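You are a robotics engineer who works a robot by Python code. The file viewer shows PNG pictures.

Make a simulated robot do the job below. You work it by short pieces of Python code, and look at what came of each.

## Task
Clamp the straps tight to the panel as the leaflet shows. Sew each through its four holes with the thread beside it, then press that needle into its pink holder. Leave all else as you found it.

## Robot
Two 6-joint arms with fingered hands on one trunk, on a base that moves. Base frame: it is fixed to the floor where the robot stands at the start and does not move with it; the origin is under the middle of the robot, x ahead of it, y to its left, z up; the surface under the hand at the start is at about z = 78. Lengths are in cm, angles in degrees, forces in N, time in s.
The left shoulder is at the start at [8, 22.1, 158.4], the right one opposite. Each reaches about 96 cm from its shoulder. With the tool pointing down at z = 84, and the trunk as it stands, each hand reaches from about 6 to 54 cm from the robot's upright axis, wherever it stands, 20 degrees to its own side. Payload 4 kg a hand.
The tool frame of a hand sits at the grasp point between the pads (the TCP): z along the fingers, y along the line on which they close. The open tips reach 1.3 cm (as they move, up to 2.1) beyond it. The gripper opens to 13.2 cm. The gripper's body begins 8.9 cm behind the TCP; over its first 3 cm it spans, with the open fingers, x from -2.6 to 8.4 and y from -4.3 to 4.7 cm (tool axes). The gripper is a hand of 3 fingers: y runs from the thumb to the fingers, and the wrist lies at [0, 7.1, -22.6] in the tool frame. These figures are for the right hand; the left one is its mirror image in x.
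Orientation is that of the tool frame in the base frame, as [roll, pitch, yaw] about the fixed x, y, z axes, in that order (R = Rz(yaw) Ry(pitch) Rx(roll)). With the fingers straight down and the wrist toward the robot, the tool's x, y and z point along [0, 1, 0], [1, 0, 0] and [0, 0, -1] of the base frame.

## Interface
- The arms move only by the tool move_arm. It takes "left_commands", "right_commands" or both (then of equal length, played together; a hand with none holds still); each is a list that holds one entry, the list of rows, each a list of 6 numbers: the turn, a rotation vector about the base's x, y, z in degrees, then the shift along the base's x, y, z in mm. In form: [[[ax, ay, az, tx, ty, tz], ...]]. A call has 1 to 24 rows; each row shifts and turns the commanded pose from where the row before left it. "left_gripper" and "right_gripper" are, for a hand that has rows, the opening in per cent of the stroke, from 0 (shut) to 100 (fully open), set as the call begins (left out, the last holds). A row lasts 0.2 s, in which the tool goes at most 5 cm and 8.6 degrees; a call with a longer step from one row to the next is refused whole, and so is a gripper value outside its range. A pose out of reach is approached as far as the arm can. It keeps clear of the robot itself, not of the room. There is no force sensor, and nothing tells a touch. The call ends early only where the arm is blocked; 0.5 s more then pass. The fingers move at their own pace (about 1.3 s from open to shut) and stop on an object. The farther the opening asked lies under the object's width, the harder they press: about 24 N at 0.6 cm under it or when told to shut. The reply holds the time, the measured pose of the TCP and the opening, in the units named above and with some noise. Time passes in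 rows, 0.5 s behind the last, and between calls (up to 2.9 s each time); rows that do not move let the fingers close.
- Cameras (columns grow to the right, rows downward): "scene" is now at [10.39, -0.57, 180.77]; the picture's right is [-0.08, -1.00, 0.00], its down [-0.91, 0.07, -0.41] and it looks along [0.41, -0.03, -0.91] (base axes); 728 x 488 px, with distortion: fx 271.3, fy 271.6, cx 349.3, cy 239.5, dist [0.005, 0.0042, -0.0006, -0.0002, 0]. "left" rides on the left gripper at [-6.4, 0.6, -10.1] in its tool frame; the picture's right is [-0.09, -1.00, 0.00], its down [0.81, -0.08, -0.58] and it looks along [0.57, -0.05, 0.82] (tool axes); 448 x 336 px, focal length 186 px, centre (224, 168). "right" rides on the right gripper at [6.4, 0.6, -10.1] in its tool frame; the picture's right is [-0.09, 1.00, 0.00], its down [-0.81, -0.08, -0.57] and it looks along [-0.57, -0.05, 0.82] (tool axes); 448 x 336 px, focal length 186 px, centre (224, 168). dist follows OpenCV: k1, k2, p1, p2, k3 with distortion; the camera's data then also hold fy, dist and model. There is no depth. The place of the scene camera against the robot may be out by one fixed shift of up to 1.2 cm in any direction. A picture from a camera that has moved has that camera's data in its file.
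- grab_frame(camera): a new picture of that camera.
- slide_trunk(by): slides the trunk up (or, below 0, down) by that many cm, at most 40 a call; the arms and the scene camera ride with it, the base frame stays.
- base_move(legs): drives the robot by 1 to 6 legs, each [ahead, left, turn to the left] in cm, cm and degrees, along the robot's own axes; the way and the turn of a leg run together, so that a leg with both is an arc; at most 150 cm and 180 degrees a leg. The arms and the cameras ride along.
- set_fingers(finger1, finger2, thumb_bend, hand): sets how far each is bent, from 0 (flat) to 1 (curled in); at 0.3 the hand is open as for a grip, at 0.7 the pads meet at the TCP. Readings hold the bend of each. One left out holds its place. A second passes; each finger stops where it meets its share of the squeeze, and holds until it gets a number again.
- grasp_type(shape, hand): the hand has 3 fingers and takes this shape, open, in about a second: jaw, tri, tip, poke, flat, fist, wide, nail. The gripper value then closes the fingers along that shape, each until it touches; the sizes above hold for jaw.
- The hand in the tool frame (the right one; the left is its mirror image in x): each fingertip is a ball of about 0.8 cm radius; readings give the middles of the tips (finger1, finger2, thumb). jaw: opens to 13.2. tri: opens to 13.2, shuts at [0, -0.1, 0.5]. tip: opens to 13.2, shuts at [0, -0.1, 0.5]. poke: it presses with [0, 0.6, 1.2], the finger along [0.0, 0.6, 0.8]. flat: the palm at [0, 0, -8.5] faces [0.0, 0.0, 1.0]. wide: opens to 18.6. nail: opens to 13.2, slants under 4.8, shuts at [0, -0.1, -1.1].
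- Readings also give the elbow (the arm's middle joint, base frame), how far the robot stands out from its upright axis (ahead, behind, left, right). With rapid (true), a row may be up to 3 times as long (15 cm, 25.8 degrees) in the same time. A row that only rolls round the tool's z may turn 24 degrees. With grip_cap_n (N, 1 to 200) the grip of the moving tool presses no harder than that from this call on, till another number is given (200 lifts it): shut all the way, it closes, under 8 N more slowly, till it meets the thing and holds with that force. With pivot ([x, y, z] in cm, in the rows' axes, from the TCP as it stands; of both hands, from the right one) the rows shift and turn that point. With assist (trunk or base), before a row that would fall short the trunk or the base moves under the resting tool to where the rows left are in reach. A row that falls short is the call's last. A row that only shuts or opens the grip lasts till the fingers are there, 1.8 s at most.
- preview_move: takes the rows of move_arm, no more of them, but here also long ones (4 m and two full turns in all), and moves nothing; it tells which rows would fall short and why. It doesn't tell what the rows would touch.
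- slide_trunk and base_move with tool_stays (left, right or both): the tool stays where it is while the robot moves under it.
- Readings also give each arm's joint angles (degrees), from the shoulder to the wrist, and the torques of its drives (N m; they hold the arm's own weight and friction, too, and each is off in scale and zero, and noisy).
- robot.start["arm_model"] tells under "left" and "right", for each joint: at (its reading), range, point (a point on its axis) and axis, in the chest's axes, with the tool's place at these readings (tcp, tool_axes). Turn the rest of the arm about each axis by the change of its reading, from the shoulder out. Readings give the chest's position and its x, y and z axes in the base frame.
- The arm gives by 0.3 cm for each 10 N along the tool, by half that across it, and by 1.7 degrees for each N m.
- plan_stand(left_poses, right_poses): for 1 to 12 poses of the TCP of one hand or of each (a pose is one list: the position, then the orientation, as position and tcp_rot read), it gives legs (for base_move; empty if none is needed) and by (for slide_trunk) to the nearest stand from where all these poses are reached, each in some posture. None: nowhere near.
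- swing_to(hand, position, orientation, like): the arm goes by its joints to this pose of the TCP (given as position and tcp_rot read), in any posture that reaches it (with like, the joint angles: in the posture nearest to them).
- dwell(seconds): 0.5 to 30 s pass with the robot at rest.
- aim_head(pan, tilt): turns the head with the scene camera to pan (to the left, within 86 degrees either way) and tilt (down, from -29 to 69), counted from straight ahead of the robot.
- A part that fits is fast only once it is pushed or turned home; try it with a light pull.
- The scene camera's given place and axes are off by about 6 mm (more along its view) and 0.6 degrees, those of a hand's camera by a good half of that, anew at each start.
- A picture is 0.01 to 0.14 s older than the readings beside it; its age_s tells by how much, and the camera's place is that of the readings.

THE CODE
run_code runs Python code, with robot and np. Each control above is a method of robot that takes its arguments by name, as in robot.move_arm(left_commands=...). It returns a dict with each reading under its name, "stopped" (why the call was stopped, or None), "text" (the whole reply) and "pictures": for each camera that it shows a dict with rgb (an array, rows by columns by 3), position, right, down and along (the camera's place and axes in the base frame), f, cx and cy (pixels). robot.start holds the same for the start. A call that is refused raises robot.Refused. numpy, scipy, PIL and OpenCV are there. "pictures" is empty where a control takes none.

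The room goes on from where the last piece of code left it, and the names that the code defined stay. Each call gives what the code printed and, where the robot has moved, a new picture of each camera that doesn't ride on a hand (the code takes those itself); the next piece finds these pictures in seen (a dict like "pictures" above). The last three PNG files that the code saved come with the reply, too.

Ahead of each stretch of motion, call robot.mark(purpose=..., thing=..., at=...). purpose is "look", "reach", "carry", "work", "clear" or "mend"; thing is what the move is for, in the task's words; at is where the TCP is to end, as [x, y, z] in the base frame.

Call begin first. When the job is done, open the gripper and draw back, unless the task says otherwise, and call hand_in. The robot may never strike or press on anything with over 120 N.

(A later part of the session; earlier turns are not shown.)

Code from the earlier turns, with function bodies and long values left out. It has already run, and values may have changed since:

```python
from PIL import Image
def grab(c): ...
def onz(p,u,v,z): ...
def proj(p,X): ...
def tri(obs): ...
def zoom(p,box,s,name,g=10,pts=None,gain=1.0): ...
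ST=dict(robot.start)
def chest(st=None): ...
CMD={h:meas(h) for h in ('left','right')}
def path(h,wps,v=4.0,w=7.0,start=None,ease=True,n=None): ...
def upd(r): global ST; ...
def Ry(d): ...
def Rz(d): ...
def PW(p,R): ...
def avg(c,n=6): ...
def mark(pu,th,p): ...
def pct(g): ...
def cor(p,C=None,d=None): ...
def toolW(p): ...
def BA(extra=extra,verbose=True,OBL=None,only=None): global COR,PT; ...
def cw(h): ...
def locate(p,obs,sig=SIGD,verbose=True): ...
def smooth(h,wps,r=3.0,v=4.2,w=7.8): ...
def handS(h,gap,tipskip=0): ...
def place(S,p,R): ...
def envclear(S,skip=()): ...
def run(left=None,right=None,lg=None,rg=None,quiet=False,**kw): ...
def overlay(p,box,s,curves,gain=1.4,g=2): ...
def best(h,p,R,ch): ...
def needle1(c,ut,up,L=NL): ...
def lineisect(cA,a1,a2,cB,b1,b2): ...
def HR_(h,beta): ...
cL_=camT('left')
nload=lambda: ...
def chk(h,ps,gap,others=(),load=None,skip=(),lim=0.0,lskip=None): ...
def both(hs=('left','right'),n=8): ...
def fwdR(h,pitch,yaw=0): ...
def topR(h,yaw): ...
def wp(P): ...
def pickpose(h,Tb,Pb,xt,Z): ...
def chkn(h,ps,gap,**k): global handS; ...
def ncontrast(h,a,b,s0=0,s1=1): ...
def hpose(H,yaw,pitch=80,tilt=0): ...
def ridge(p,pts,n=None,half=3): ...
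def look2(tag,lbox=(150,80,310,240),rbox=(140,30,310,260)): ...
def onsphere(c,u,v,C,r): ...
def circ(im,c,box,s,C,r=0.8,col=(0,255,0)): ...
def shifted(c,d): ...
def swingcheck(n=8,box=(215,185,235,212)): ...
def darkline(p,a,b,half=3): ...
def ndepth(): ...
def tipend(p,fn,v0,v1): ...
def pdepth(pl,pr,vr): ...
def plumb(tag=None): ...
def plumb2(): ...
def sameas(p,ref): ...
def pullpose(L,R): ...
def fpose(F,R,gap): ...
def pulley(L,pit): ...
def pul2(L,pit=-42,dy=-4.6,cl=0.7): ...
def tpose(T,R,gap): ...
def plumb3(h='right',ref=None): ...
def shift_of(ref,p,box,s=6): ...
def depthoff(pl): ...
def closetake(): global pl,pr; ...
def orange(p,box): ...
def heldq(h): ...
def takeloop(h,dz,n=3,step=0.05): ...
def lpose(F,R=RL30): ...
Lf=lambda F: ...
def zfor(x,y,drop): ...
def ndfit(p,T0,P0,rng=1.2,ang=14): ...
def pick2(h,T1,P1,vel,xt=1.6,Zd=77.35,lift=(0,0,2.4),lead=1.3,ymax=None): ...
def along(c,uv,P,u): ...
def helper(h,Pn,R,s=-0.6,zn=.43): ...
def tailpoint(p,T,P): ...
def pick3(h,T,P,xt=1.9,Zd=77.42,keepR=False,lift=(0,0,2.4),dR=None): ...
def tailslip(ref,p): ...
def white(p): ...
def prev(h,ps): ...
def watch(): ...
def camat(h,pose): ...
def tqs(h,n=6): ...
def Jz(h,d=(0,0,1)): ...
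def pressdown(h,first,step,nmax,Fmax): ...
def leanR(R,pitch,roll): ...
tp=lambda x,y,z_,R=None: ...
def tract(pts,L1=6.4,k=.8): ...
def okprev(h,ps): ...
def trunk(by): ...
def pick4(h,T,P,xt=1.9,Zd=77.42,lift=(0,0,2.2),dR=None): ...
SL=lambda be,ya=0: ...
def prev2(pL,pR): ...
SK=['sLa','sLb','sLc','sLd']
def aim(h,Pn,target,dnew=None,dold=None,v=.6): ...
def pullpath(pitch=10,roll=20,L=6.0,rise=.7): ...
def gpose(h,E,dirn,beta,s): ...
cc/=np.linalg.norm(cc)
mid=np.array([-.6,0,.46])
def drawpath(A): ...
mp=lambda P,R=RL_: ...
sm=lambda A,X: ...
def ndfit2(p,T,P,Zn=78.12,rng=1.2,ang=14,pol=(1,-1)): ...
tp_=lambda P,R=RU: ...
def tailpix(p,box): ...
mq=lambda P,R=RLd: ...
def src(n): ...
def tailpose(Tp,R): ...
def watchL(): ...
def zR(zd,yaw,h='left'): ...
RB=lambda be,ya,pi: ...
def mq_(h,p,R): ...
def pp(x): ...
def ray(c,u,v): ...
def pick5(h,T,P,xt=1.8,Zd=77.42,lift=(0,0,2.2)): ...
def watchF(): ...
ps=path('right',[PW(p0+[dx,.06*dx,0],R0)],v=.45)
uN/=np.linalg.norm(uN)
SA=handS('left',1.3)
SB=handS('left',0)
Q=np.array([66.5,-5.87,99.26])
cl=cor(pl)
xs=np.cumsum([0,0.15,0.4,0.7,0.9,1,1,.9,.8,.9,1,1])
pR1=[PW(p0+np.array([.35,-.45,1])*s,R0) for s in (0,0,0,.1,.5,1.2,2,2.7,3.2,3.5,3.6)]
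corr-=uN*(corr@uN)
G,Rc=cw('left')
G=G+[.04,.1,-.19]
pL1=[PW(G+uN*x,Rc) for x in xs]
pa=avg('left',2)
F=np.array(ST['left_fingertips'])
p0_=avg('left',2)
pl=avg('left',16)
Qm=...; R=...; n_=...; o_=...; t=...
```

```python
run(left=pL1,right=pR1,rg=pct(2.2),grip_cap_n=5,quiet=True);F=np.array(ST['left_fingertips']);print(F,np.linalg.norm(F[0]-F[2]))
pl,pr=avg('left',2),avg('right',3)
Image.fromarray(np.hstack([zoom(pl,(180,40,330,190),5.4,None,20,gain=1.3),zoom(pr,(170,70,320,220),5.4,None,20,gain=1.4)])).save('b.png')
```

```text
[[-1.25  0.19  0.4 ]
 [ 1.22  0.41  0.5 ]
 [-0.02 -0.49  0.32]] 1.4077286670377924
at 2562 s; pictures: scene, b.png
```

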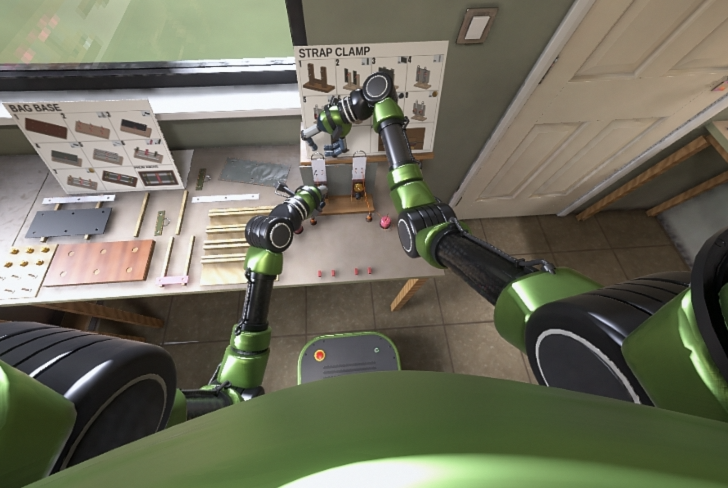

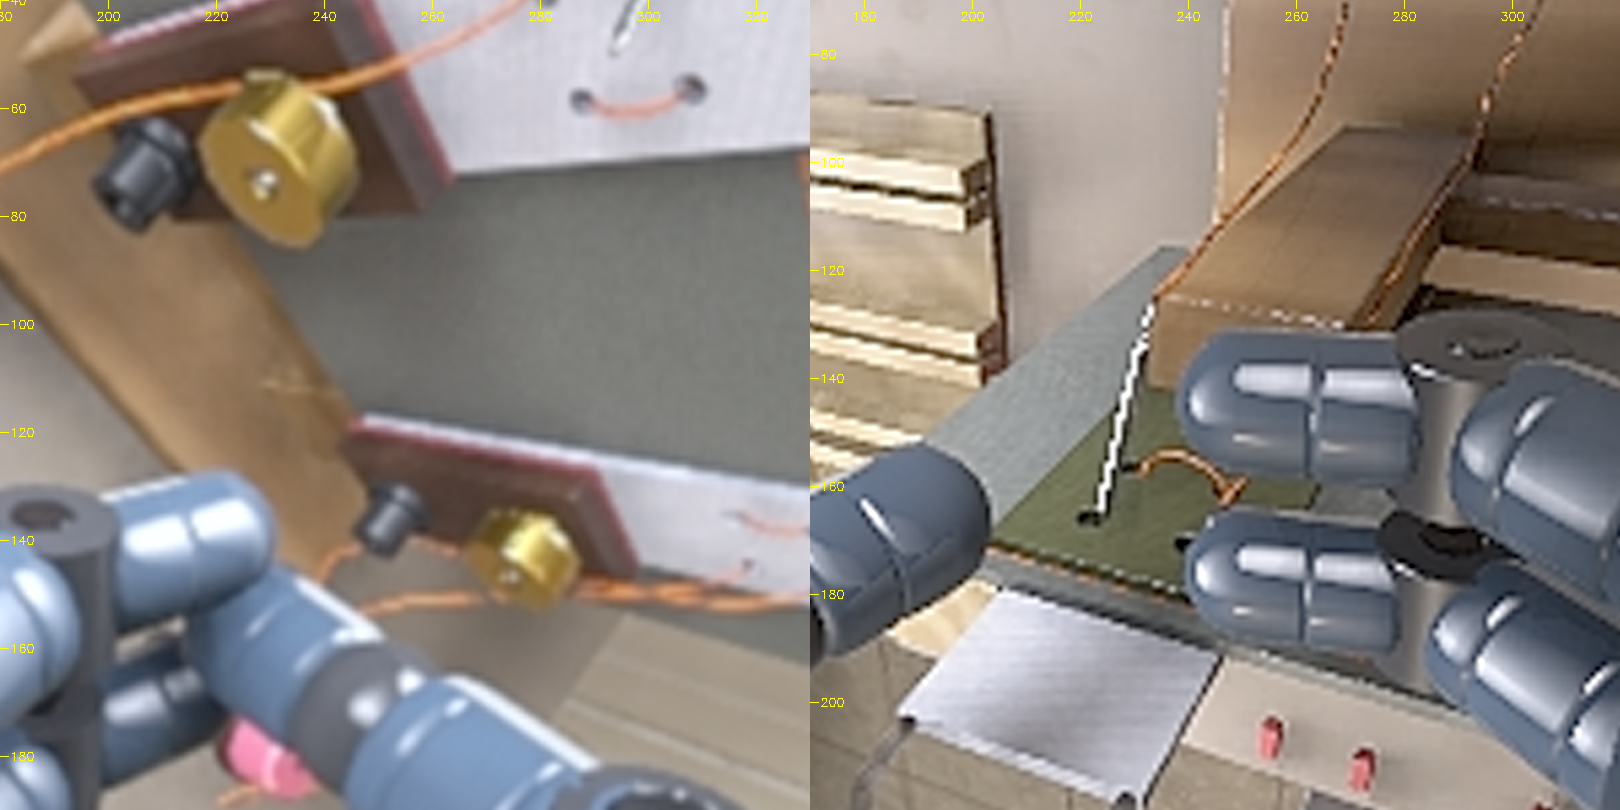

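```python
pl2,pr2=grab('left'),grab('right')
pl['d']=np.zeros(6);pr['d']=np.zeros(6)
locate(pl,{'sLb':(307.8,56.4),'sLd':(287.6,58.3)});locate(pr,{'bLa':(222,166),'bLb':(239.3,170.8),'bLc':(229,156.7)});cl,cr=cor(pl),cor(pr)
Lp,u=lineisect(cl,(298,40),(293.5,49.5),cr,(233.3,127),(224,165));u=u*np.sign(u[0]);print(Lp,u)
def along_(c,uv,Lp,u):
    o=np.array(c['position']);d=ray(c,*uv);s=np.linalg.lstsq(np.array([u,-d]).T,o-Lp,rcond=None)[0];return Lp+s[0]*u
print('point',along_(cl,(293.2,50.2),Lp,u),'tail',along_(cr,(233.7,125),Lp,u))
Image.fromarray(np.vstack([np.hstack([zoom(a_,(270,15,330,70),8,None,10,gain=1.2),zoom(b_,(205,115,265,170),8,None,10,gain=1.3)]) for a_,b_ in ((pl,pr),(pl2,pr2))])).save('b.png')
```

```text
locate [ 0.03  0.01  0.02 -0.02 -0.01  0.01] res px [-0.2 -0.5  0.3  0.4]
locate [ 0.03 -0.01 -0.01 -0.02 -0.01 -0.  ] res px [-0.6 -0.1  0.1  0.   0.6 -0. ]
[68.3  -5.78 99.17] [ 0.93 -0.09 -0.35]
point [ 65.46  -5.49 100.23] tail [72.26 -6.18 97.7 ]
at 2564 s; pictures: b.png
```

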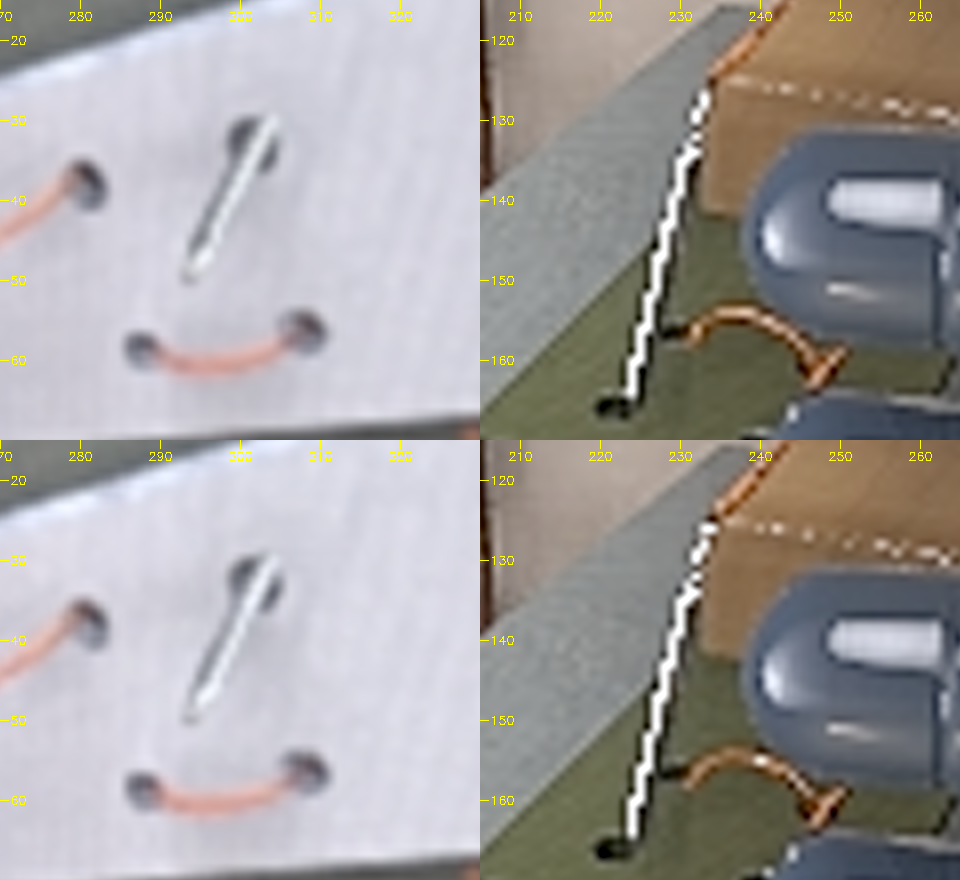

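```python
Q=Lp+u*(66.52-Lp[0])/u[0];print(Q)
res=[]
for ya in (44,48,52,56):
    for be in (15,25,35):
        for pi in (8,16,24):
            R=Ry(-pi)@Rz(ya)@HR_('left',be);off=np.degrees(np.arcsin(-u@R@cc));off2=np.degrees(np.arcsin(uN@R@cc))
            e=min(envclear(place(S,Q-R@mid,R))[0] for S in (SA,SB));res.append((round(e,2),round(off),round(off2),ya,be,pi))
print(sorted([r for r in res if abs(r[1])<8 and abs(r[2])<8],reverse=True)[:8])
```

```text
[66.52 -5.6  99.83]
[(np.float64(0.15), -5, -6, 52, 25, 24), (np.float64(0.11), -5, -6, 48, 25, 16), (np.float64(0.11), -6, -4, 56, 35, 16), (np.float64(0.07), -2, -2, 56, 25, 24), (np.float64(0.06), -1, -4, 48, 15, 24), (np.float64(0.02), -5, -4, 52, 35, 8), (np.float64(-0.01), -2, -3, 52, 25, 16), (np.float64(-0.07), 2, -1, 52, 15, 24)]
at 2564 s; pictures: none, as the robot has not moved
```

```python
RHf=Ry(-20)@Rz(50)@HR_('left',22);Gh=(Q-RHf@mid,RHf);print(envclear(place(SA,*Gh)))
Gh=(Gh[0]+[0,0,.05],RHf)
pL=smooth('left',[(Gh[0]-RHf[:,2]*2.0+[-1.2,0,0],RHf),Gh],r=.8,v=1.4,w=7)+[PW(*Gh)]
assert chk('left',pL,1.6,lim=-.03) and okprev('left',pL)
mark('mend','left needle (point): pinch it again',Gh[0])
run(left=pL,lg=pct(1.4),grip_cap_n=5)
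pl,pr=avg('left',12),avg('right',3);pl['d']=np.zeros(6);cl=cor(pl);t,R=toolW(pl);print(R.T@(Q-t),ST['left_fingertips'])
Image.fromarray(np.hstack([overlay(pl,(190,110,260,180),12,[(proj(cl,np.array([PT[k] for k in SK])),(0,255,0)),(proj(cL_,np.array([mid])),(255,0,0)),(proj(cl,np.array([Q-1.14*u,Q])),(0,0,255))],g=5,gain=1.1),zoom(pr,(205,110,265,180),12,None,10,gain=1.3)])).save('b.png')
```

```text
(np.float64(0.08789706184147827), 'strapL')
left 9 rows env (np.float64(0.01), 'strapL', array([ 65.9,  -5.9, 100.1])) other 9.0 load (9, '') margin 23 err 0.00
prev ok
t 2568.0
left W [ 65.67  -6.12 100.18] err [-0.21 -0.17  0.08] rot err [ 0.03 -0.12 -0.11] gap 1.41 q [-10.4  -0.8 113.8  38.6 -43.2 130.9]
[-0.83  0.06  0.64] [[-1.18, 1.53, 0.5], [1.23, 1.48, 0.51], [0.0, -1.52, 0.4]]
at 2568 s; pictures: scene, b.png
```

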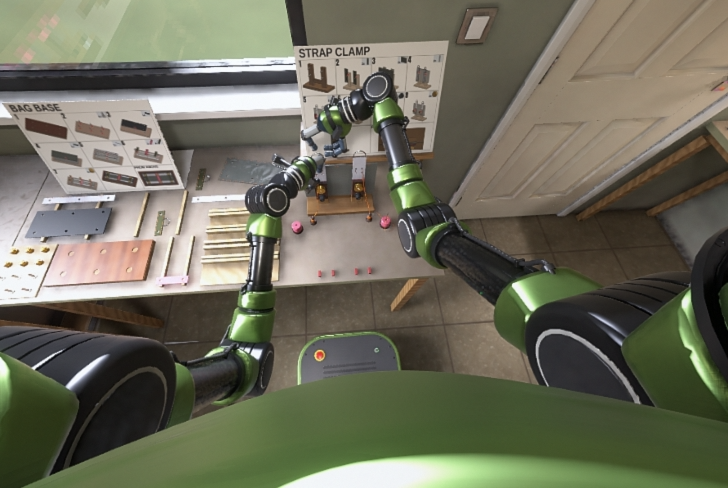

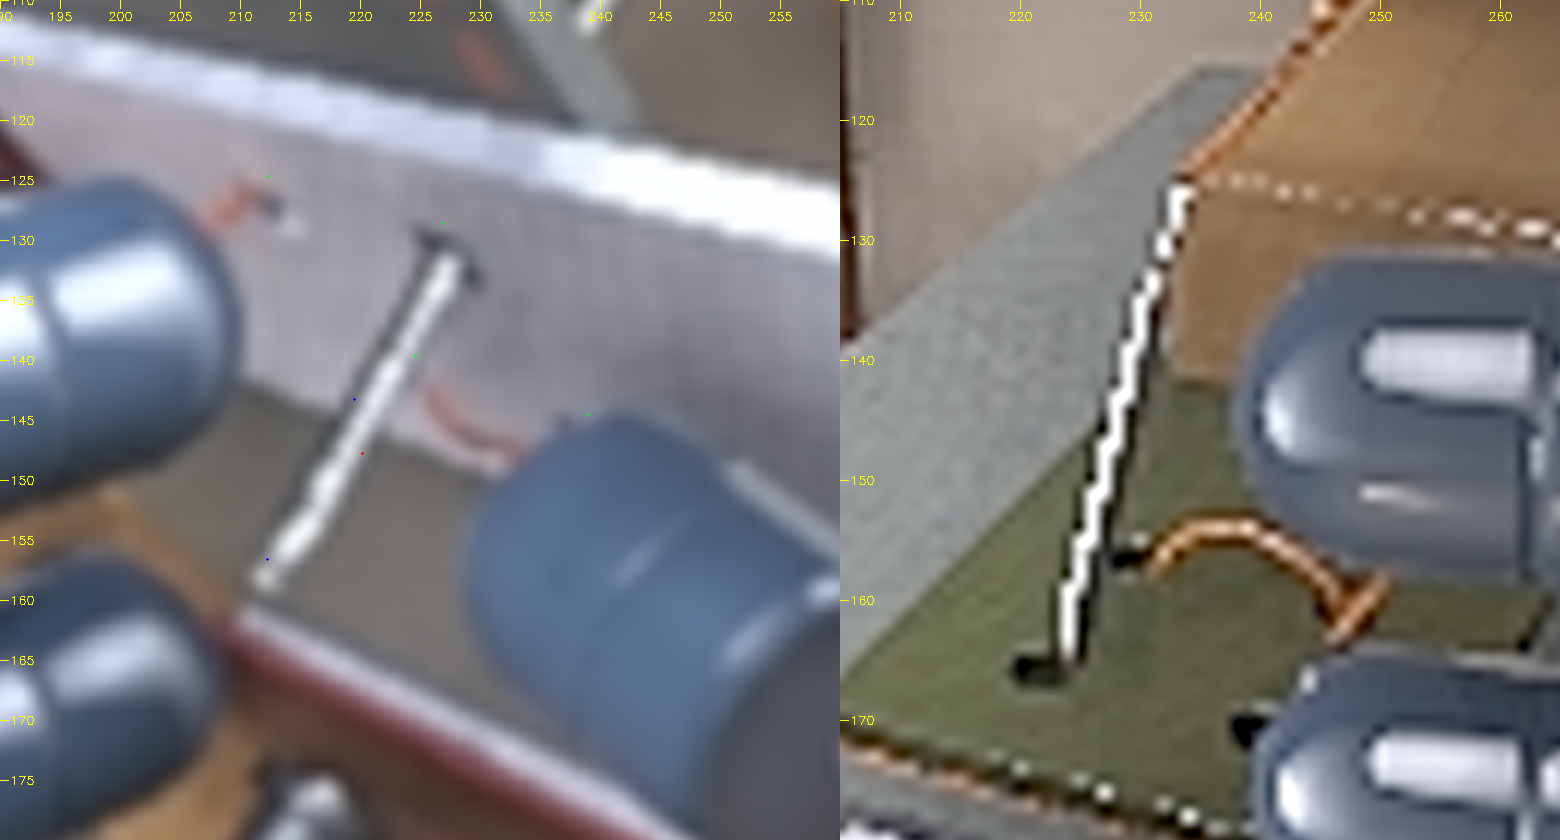

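```python
pl=avg('left',16);pl['d']=np.zeros(6);print(toolW(pl)[0])
locate(pl,{'sLa':(227.2,131.5),'sLc':(212.8,127),'sLd':(224.8,141.6)});c=cor(pl);t,R=toolW(pl);o_=np.array(c['position'])
n_=np.cross(ray(c,226.8,133),ray(c,212,158.3));n_/=np.linalg.norm(n_);Qm=Q-n_*((Q-o_)@n_);print(t,Qm,R.T@(Qm-t),R.T@u)
Pt=tri([(c,211.5,159.3),(cl0 if 0 else cor(dict(pl2,d=np.array([.03,.01,.02,-.02,-.01,.01]),cam='left')),293.2,50.2)]);print(Pt)
Image.fromarray(overlay(pl,(190,110,260,180),12,[(proj(c,np.array([PT[k] for k in SK])),(0,255,0)),(proj(cL_,np.array([mid])),(255,0,0)),(proj(c,np.array([Q-1.14*u,Q])),(0,0,255))],g=5,gain=1.1)).save('b.png')
```

```text
[ 65.67  -6.12 100.18]
locate [ 0.11  0.13 -0.03  0.01 -0.    0.02] res px [ 0.  -0.4 -0.1 -0.   0.   0. ]
[ 65.78  -5.99 100.15] [66.52 -5.57 99.81] [-0.69  0.06  0.59] [-0.41 -0.35  0.84]
(array([ 65.4 ,  -5.43, 100.26]), [[0.3, 0.2], [-0.3, -0.2]])
at 2568 s; pictures: b.png
```

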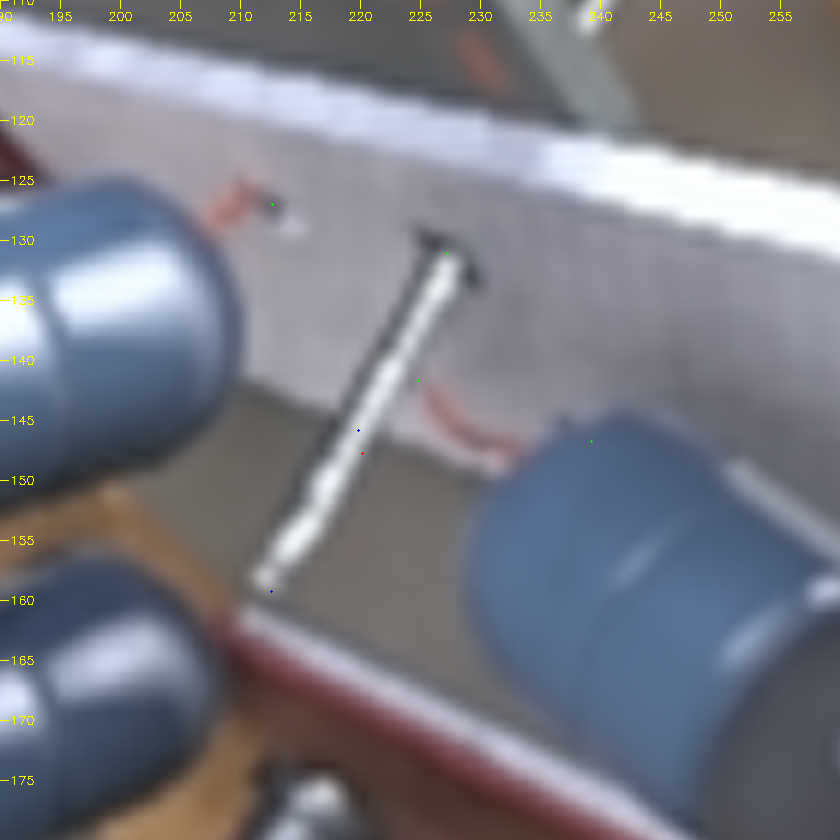

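```python
G,Rc=cw('left')
run(left=[PW(G+[0.01,0,0],Rc),PW(G,Rc)],lg=0,grip_cap_n=5,quiet=True);F=np.array(ST['left_fingertips']);print(F,np.linalg.norm(F[0]-F[2]),ST['left_bend'])
pl,pr=avg('left',6),avg('right',3);print(toolW(pl)[0]);F=np.array(ST['left_fingertips']);print(F,np.linalg.norm(F[0]-F[2]))
Image.fromarray(np.hstack([overlay(pl,(190,110,260,180),12,[(proj(cL_,np.array([mid])),(255,0,0))],g=5,gain=1.1),zoom(pr,(205,110,265,180),12,None,10,gain=1.3)])).save('b.png')
```

```text
[[-1.14  0.64  0.53]
 [ 1.12  0.54  0.46]
 [ 0.01 -0.62  0.43]] 1.7088300090997932 [0.71, 0.71, 0.7]
[ 65.85  -5.99 100.21]
[[-1.14  0.64  0.53]
 [ 1.12  0.54  0.46]
 [ 0.01 -0.62  0.43]] 1.7088300090997932
at 2569 s; pictures: scene, b.png
```

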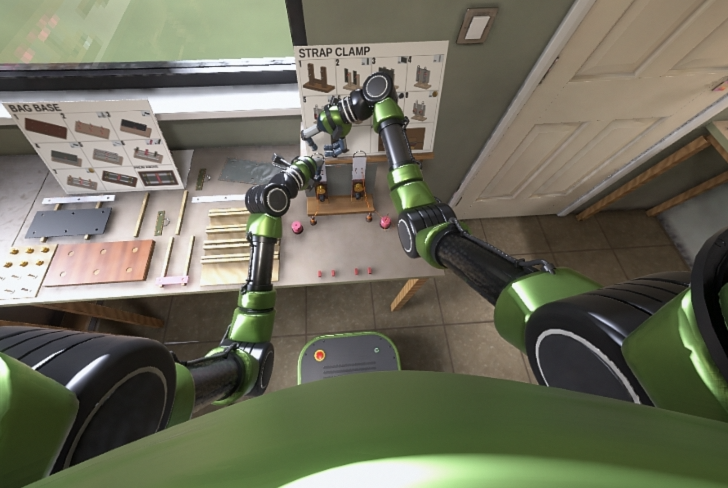

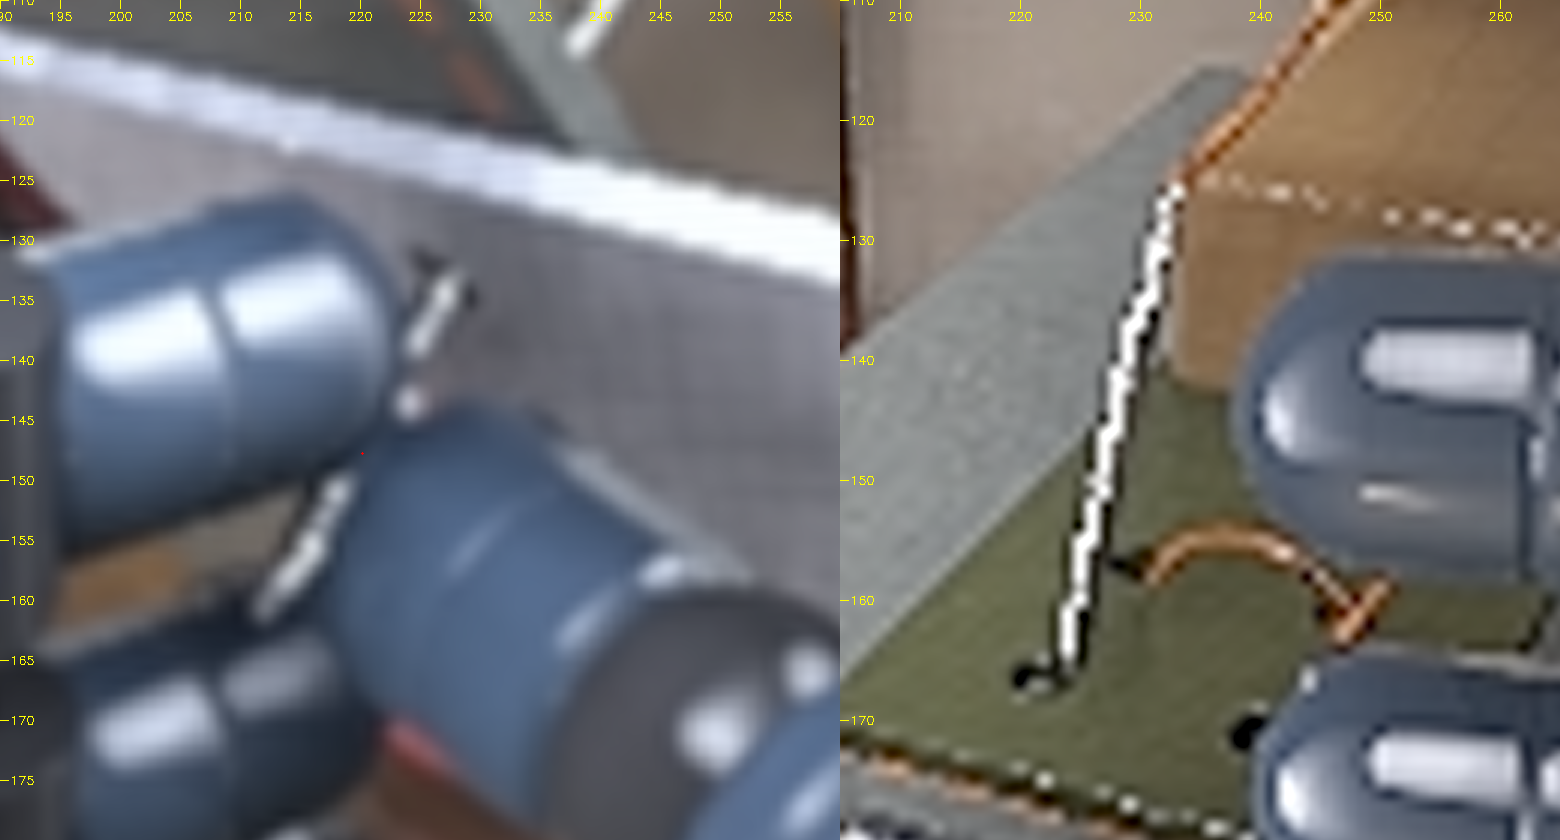

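```python
G,Rc=cw('left');Pp=G+Rc@mid
xs=np.cumsum([0.12,0.25,0.45,0.65,0.8,.8,.7,.6,.6,.7,.9,1,1])
def pf(x):
    sl=.63/(1.8+x);dR=Ry(-(19.3-np.degrees(np.arctan(sl)))*.8);R=dR@Rc
    return PW(Pp+[-x,-.075*x,-.02*x]-R@mid,R)
pL1=[pf(x) for x in xs];print(xs[-1],wp(pL1[-1])[1][:,2],Rc[:,2])
assert chk('left',pL1,0.2,lim=-.05) and okprev('left',pL1)
mark('work','draw the left needle out in front',wp(pL1[-1])[0])
run(left=pL1,grip_cap_n=5,quiet=True);F=np.array(ST['left_fingertips']);print(F,np.linalg.norm(F[0]-F[2]))
pl,pr=avg('left',2),avg('right',3)
Image.fromarray(np.hstack([zoom(pl,(180,40,330,190),5.4,None,20,gain=1.3),zoom(pr,(170,70,320,220),5.4,None,20,gain=1.4)])).save('b.png')
```

```text
8.57 [ 0.74 -0.24 -0.63] [ 0.59 -0.24 -0.77]
left 13 rows env (np.float64(0.43), 'strapL', array([ 65.8,  -6. , 100.1])) other 9.0 load (9, '') margin 25 err 0.01
prev ok
[[-1.14  0.64  0.53]
 [ 1.12  0.54  0.46]
 [ 0.01 -0.62  0.43]] 1.7088300090997932
at 2573 s; pictures: scene, b.png
```

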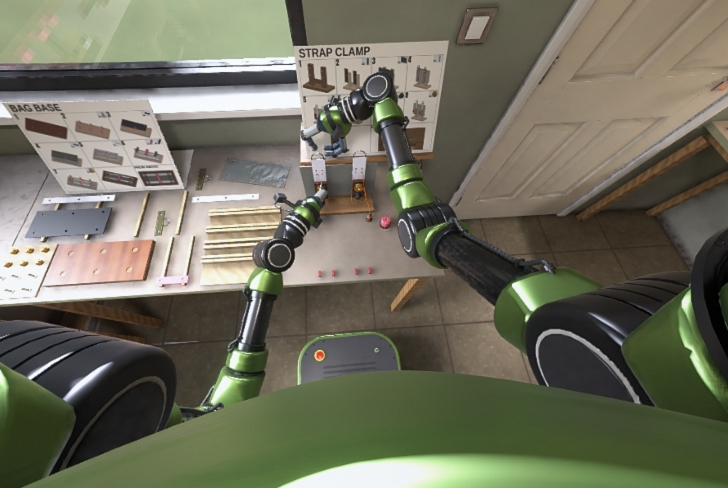

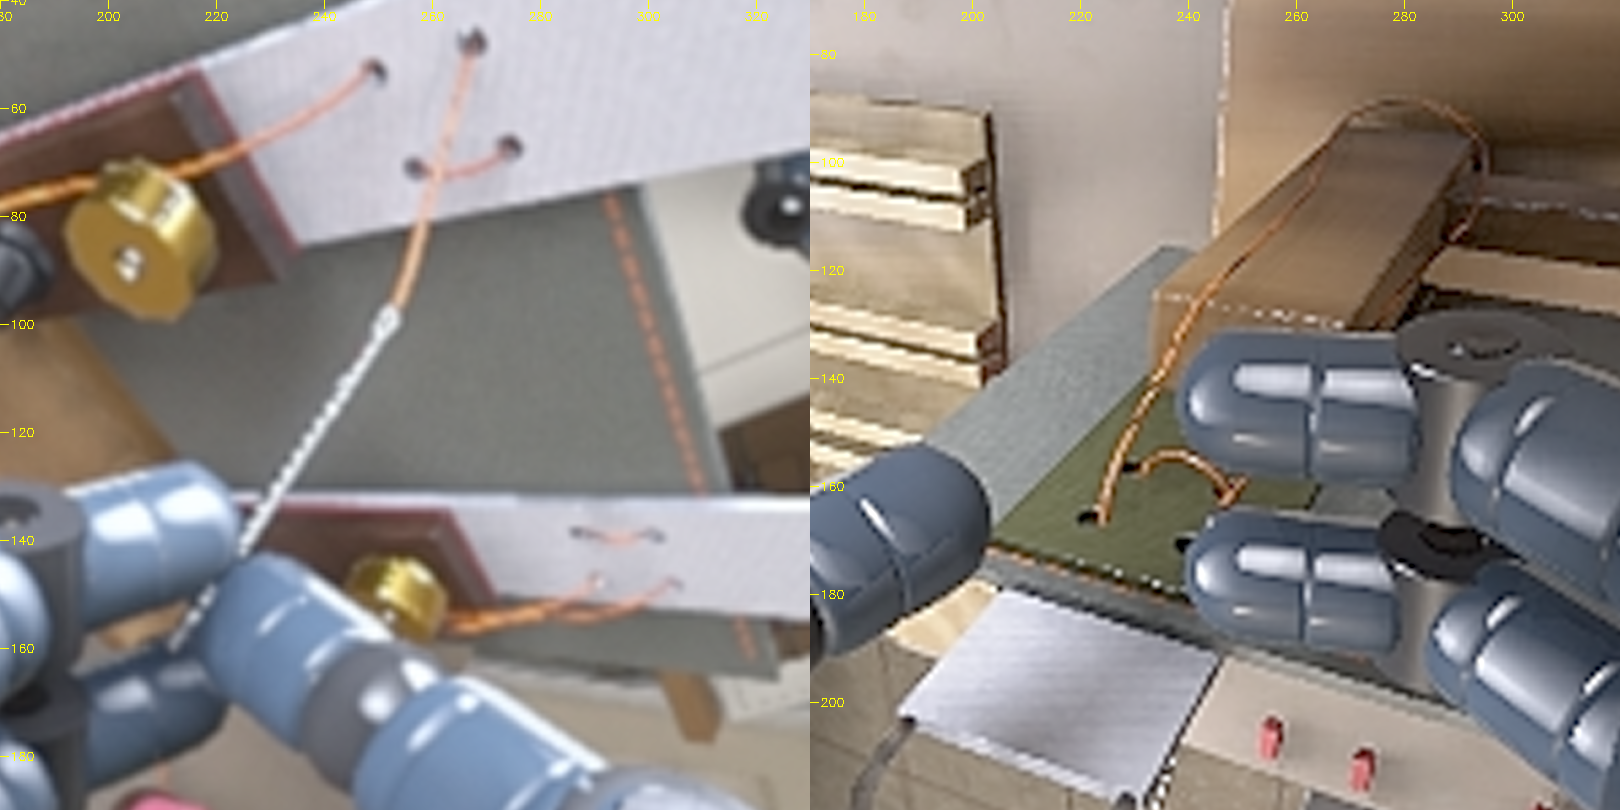

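```python
RLd=Ry(-20)@Rz(42)@HR_('left',20)
pL2=smooth('left',[mq((50.5,-8,96.5),Ry(-27)@Rz(47)@HR_('left',21)),mq((43.5,-12,87),RLd),mq((46,-13,82),RLd)],r=4,v=1.8)
assert chk('left',pL2,0,lim=.2) and okprev('left',pL2)
print(envclear(place(handS('left',1.2),*mq((49,-12.5,79.6),RLd))))
mark('carry','left needle: lay it on the bench to pick it up by its eye end',mq((49,-12.5,79.6),RLd)[0])
run(left=pL2,grip_cap_n=5,quiet=True);F=np.array(ST['left_fingertips']);print(F,np.linalg.norm(F[0]-F[2]))
pl,pr=avg('left',3),avg('right',3);ps_=avg('scene',6)
Image.fromarray(np.hstack([zoom(pl,(160,10,360,210),4.05,None,20,gain=1.3),zoom(pr,(170,70,320,220),5.4,None,20,gain=1.4)])).save('b.png')
```

```text
left 16 rows env (np.float64(2.29), 'table', array([ 45.3, -13.3,  82.2])) other 9.0 load (9, '') margin 21 err 0.01
prev ok
(np.float64(-0.435358371321928), 'table')
[[-1.14  0.64  0.53]
 [ 1.12  0.54  0.46]
 [ 0.01 -0.62  0.43]] 1.7088300090997932
at 2577 s; pictures: scene, b.png
```

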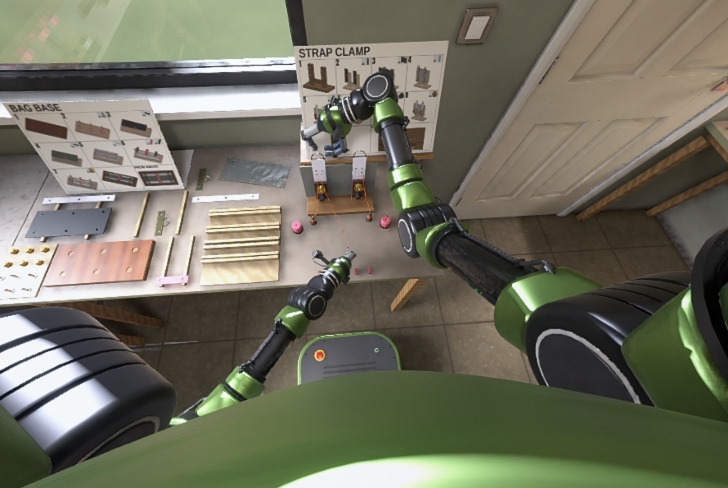

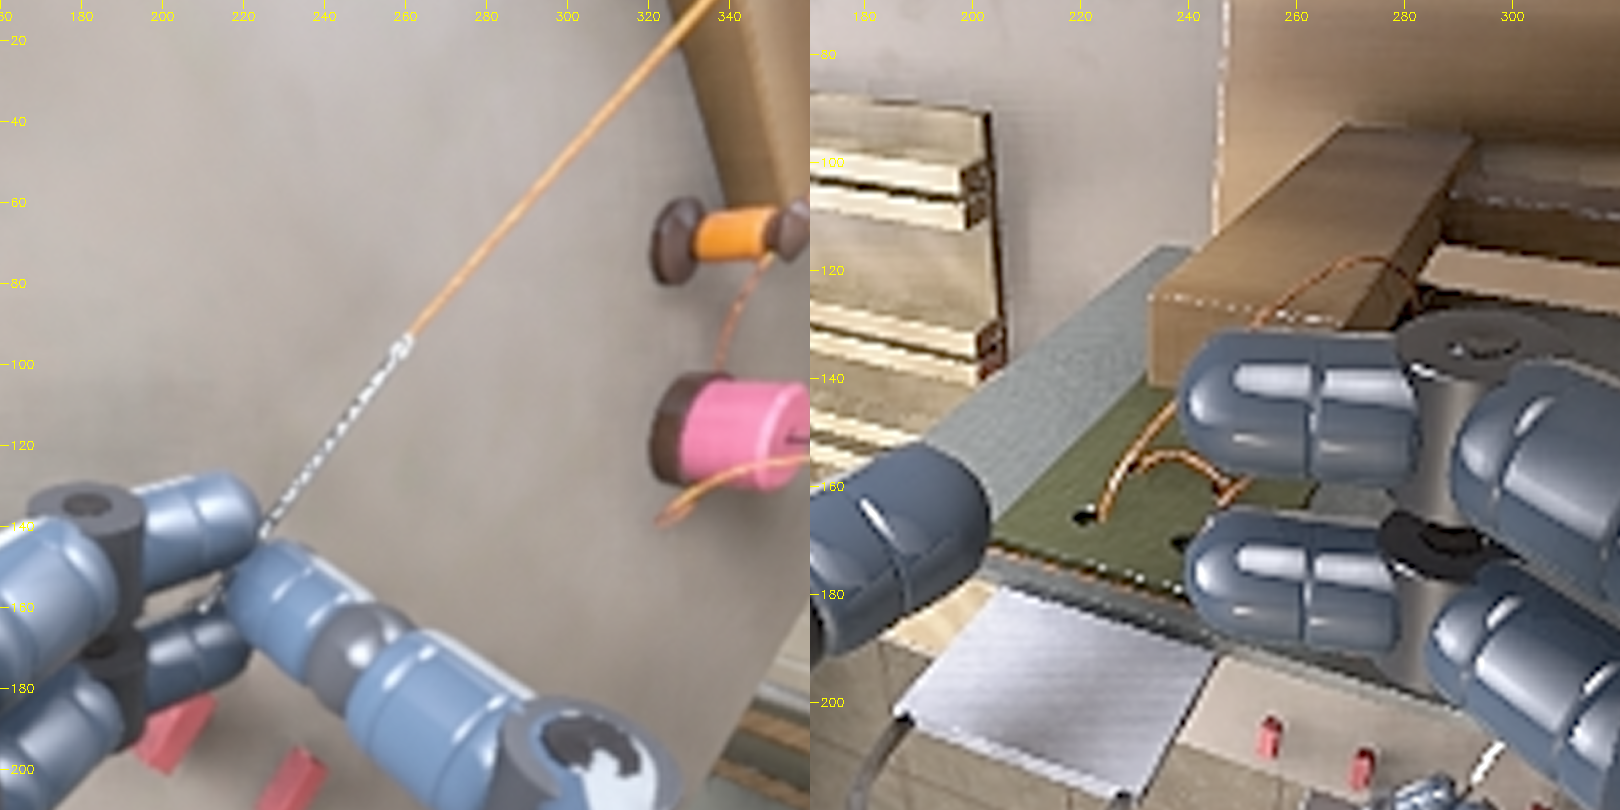

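```python
pl['d']=np.zeros(6);cl=cor(pl);t,R=toolW(pl);Pp=t+R@mid
for zz in (79.5,80.5,81.5,82.5): Q_=onz(cl,261,93.5,zz);print(Q_.round(1),np.linalg.norm(Q_-Pp).round(2))
RL4=Ry(-12)@Rz(40)@HR_('left',12);Gd=mq((48.3,-12.4,79.45),RL4);print(envclear(place(handS('left',1.2),*Gd)),best('left',*Gd,chest())[:36])
ps=smooth('left',[mq((47,-12.7,80.5),Ry(-17)@Rz(41)@HR_('left',16)),Gd],r=1,v=.9,w=4);assert chk('left',ps,1.2,lim=0.0) and okprev('left',ps)
run(left=ps,quiet=True);p0_=avg('left',1);print(ST['left_fingertips'])
Image.fromarray(zoom(p0_,(160,10,360,210),4.05,None,20,gain=1.3)).save('b.png')
cl=cor(dict(p0_,d=np.zeros(6)));t,R=toolW(p0_);print(t+R@mid)
```

```text
[ 52.3 -15.3  79.5] 7.21
[ 51.6 -14.6  80.5] 6.1
[ 51.  -13.8  81.5] 5.14
[ 50.3 -13.1  82.5] 4.42
(np.float64(-0.1296741687606897), 'table') [-31, -16, 103, 26, -30, 139] m32 | 
left 5 rows env (np.float64(-0.13), 'table', array([ 47.7, -12.7,  79.8])) other 9.0 load (9, '') margin 32 err 0.00
Traceback (most recent call last):
  File "code927", line 4, in <module>
    ps=smooth('left',[mq((47,-12.7,80.5),Ry(-17)@Rz(41)@HR_('left',16)),Gd],r=1,v=.9,w=4);assert chk('left',ps,1.2,lim=0.0) and okprev('left',ps)
                                                                                                 ^^^^^^^^^^^^^^^^^^^^^^^^^^^^^^^^^^^^^^^^^^^^^^^^
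AssertionError
at 2577 s; pictures: none, as the robot has not moved
```

```python
Gd=mq((49.4,-11.8,79.7),RL4)
ps=smooth('left',[mq((47.8,-12.4,80.7),Ry(-17)@Rz(41)@HR_('left',16)),Gd],r=1,v=.9,w=4);assert chk('left',ps,1.2,lim=0.0) and okprev('left',ps)
run(left=ps,quiet=True);p0_=avg('left',1)
ps=[CMD['left']]*2+smooth('left',[(Gd[0]+[-.3,0,1.5],RL4),(np.array([53,-13,83]),topR('left',5))],r=1,v=1.6,w=7);assert chk('left',ps,1.2,lim=0)
mark('reach','left needle (eye end)',[53,-13,77.4])
run(left=ps,lg=pct(1.2),grip_cap_n=15,quiet=True)
upd(robot.grasp_type(shape='nail',hand='left'))
pl=avg('left',4);pl['d']=np.zeros(6);cl=cor(pl)
Image.fromarray(np.hstack([zoom(p0_,(150,20,350,240),4,None,20,gain=1.3),zoom(pl,(130,10,350,230),4,None,10,gain=1.3)])).save('b.png')
```

```text
left 6 rows env (np.float64(0.12), 'table', array([ 48.8, -12.1,  80. ])) other 9.0 load (9, '') margin 36 err 0.00
prev ok
left 10 rows env (np.float64(0.12), 'table', array([ 48.8, -12.1,  80. ])) other 9.0 load (9, '') margin 34 err 0.00
at 2583 s; pictures: scene, b.png
```

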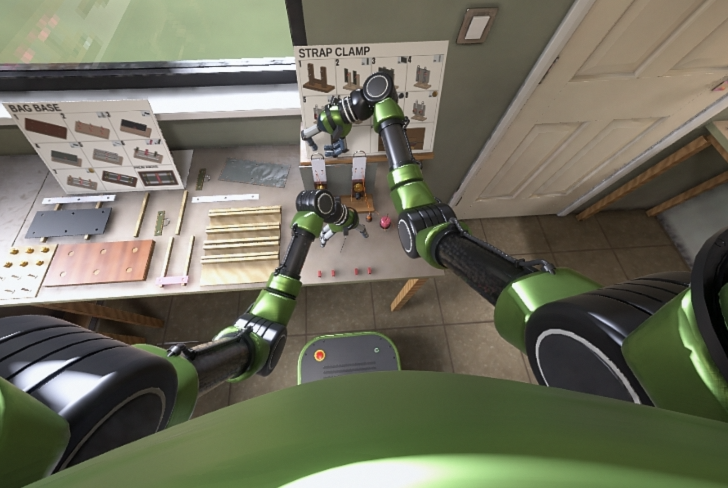

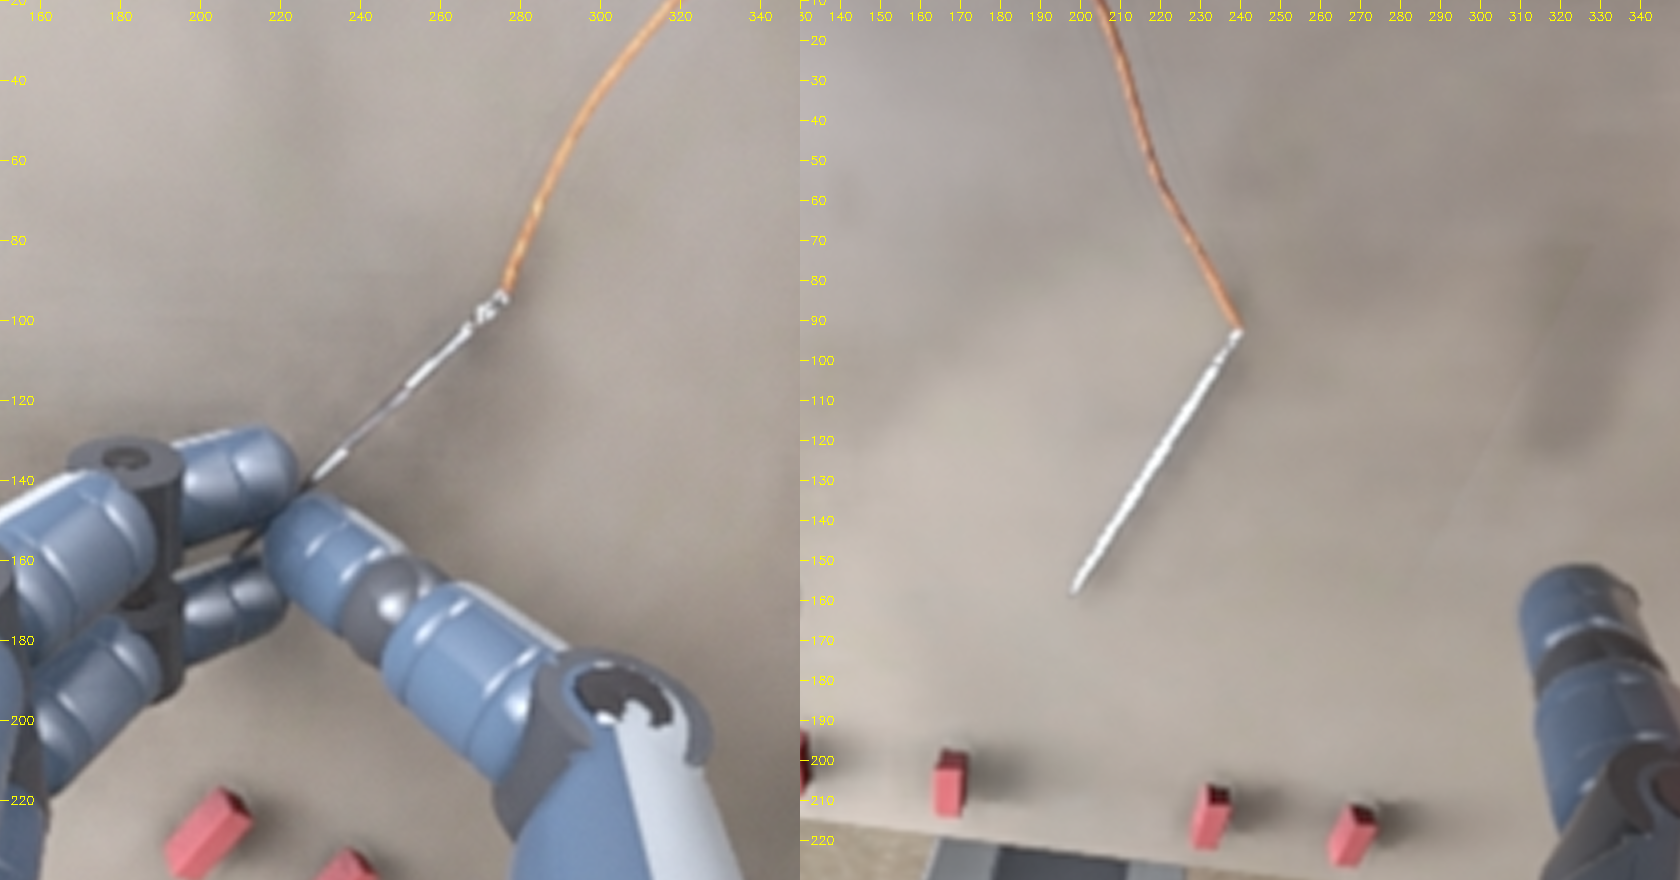

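```python
h='left'
T=onz(cl,240,92,78.12);Pq=onz(cl,198,158.5,78.12);print(T,Pq,np.linalg.norm(T-Pq))
p=avg(h,2);T1,P1,sc=ndfit2(p,T,Pq,rng=2,ang=10,pol=(1,));print(T1,P1,np.degrees(np.arctan2(*(T1-P1)[1::-1])));assert sc>6
G=pickpose(h,T1,P1,1.9,79.6);ps=path(h,[PW(*G)],n=8);assert chkn(h,ps,3) and okprev(h,ps)
mark('reach','left needle (eye end)',np.r_[G[0][:2],77.4])
run(left=ps,lg=pct(1.8),grip_cap_n=15,quiet=True);print(ST['left_finger_gap'])
p=avg(h,2);T2,P2,sc=ndfit2(p,T1,P1,rng=1.2,ang=8,pol=(1,));print(T2,P2,sc)
Image.fromarray(overlay(p,(160,80,290,230),5,[(proj(cor(p),np.linspace(T2,P2,8)),(0,255,0))],g=10)).save('a.png')
if sc>6 and np.linalg.norm((T2+P2)/2-(T1+P1)/2)<.5: pl=pick5(h,T2,P2,xt=1.9)
```

```text
[ 56.27 -14.08  78.12] [ 49.59 -11.54  78.12] 7.14877278426725
fit 24.4 pol 1 tail shift 0.52
[ 56.87 -14.33  78.12] [ 50.13 -11.64  78.12] -21.810685833529977
left 8 rows env (np.float64(1.93), 'table', array([ 55.2, -13.5,  79.6])) other 9.0 load (9, '') margin 24 err 0.00
prev ok
1.99
fit 15.9 pol 1 tail shift 0.28
[ 57.23 -14.38  78.12] [ 50.58 -11.51  78.12] 15.883281
fit 18.8 pol 1 tail shift -0.04
in tool [-2.3   0.11  1.54] [4.95 0.01 1.56]
t 2591.8 gap 0.0 [[-1.2, 0.36, -1.12], [1.18, 0.56, -1.06], [0.03, -0.59, -1.31]] [0.76, 0.76, 0.6]
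[[-1.15, 0.47, -1.15], [1.18, 0.56, -1.06], [0.03, -0.59, -1.31]]
at 2593 s; pictures: scene, a.png, b.png
```

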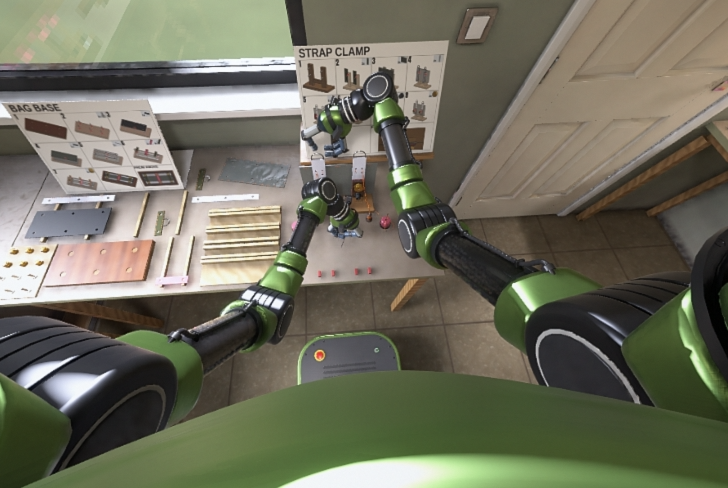

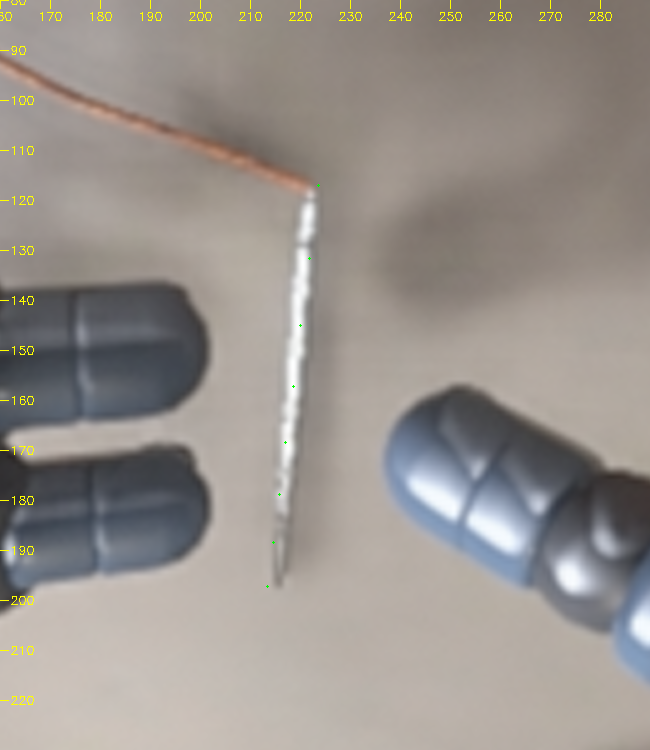

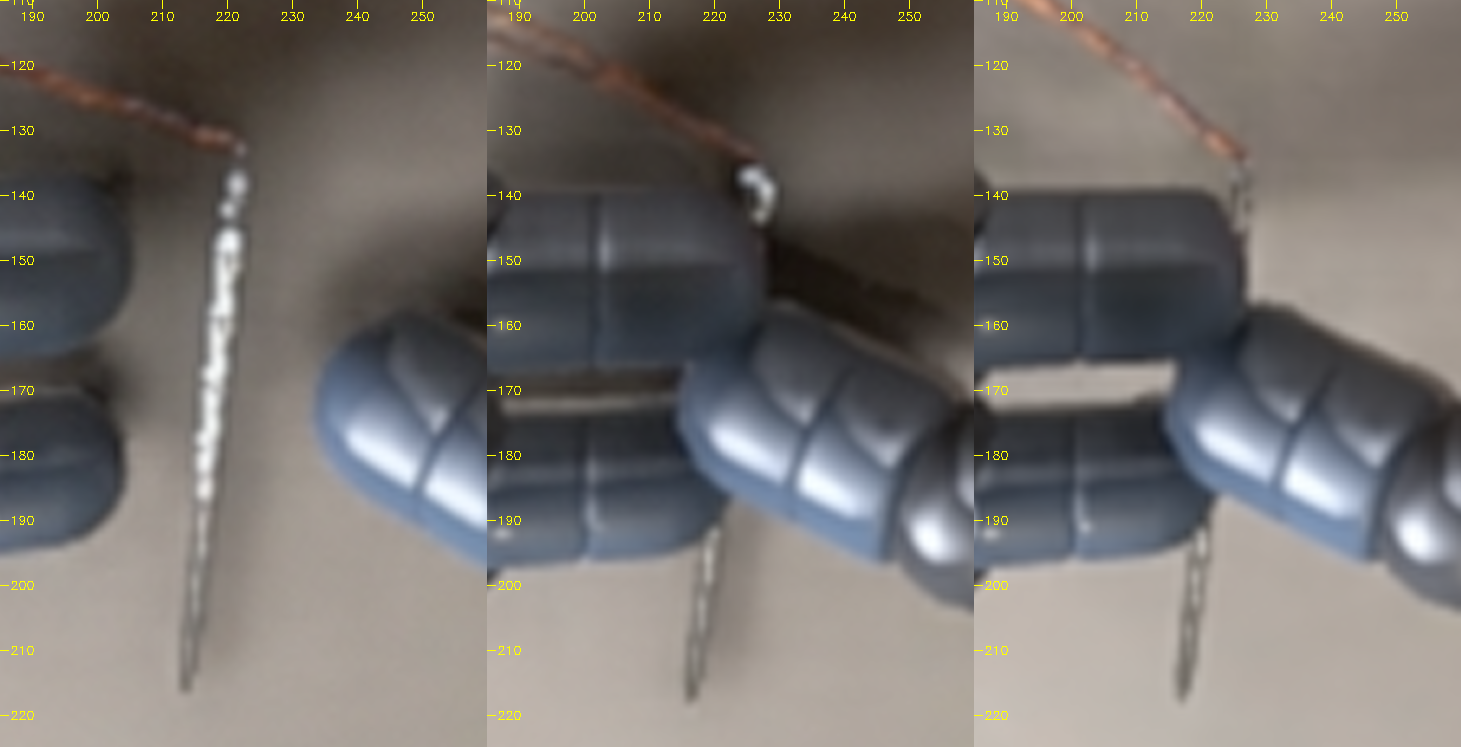

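```python
nT,nP=needle1(cL_,(226.7,134.5),(217,217.8),L=7.22);print(nT,nP)
Af=np.array([67.88,-5.85,99.2]);uu=np.array([-0.86,-0.36,-0.36]);uu/=np.linalg.norm(uu);RT=fwdR('left',12,4)
pL=smooth('left',[tailpose((49,-15,84.5),fwdR('left',5,-8)),tailpose(Af+38*uu,RT)],r=3,v=1.5,w=4)
assert chkn('left',pL,0,load=nload()) and okprev('left',pL)
mark('work','left thread: pull the last stitch tight',tailpose(Af+44*uu,RT)[0])
run(left=pL)
def watchL():
    pl,pr=both(n=4);a=zoom(pl,(170,60,290,230),4.7,None,10,gain=1.3);b=zoom(pr,(195,100,295,200),8,None,10,gain=1.5);Image.fromarray(np.hstack([a[:798],b[:798]])).save('a.png');return pl,pr
pl,pr=watchL()
```

```text
[-1.99 -0.27 -0.43] [ 5.23 -0.25 -0.43]
left 18 rows env (np.float64(2.11), 'table', array([ 55.3, -13.4,  79.8])) other 9.0 load (np.float64(2.07), 'table', array([ 55.3, -13.4,  79.8])) margin 25 err 0.00
prev ok
t 2597.0
left W [ 33.35 -19.57  84.73] err [ 0.04 -0.18  0.05] rot err [-0.12 -0.1  -0.18] gap 0.0 q [-56.8 -17.  117.9  12.  -60.9 143.3]
at 2597 s; pictures: scene, a.png
```

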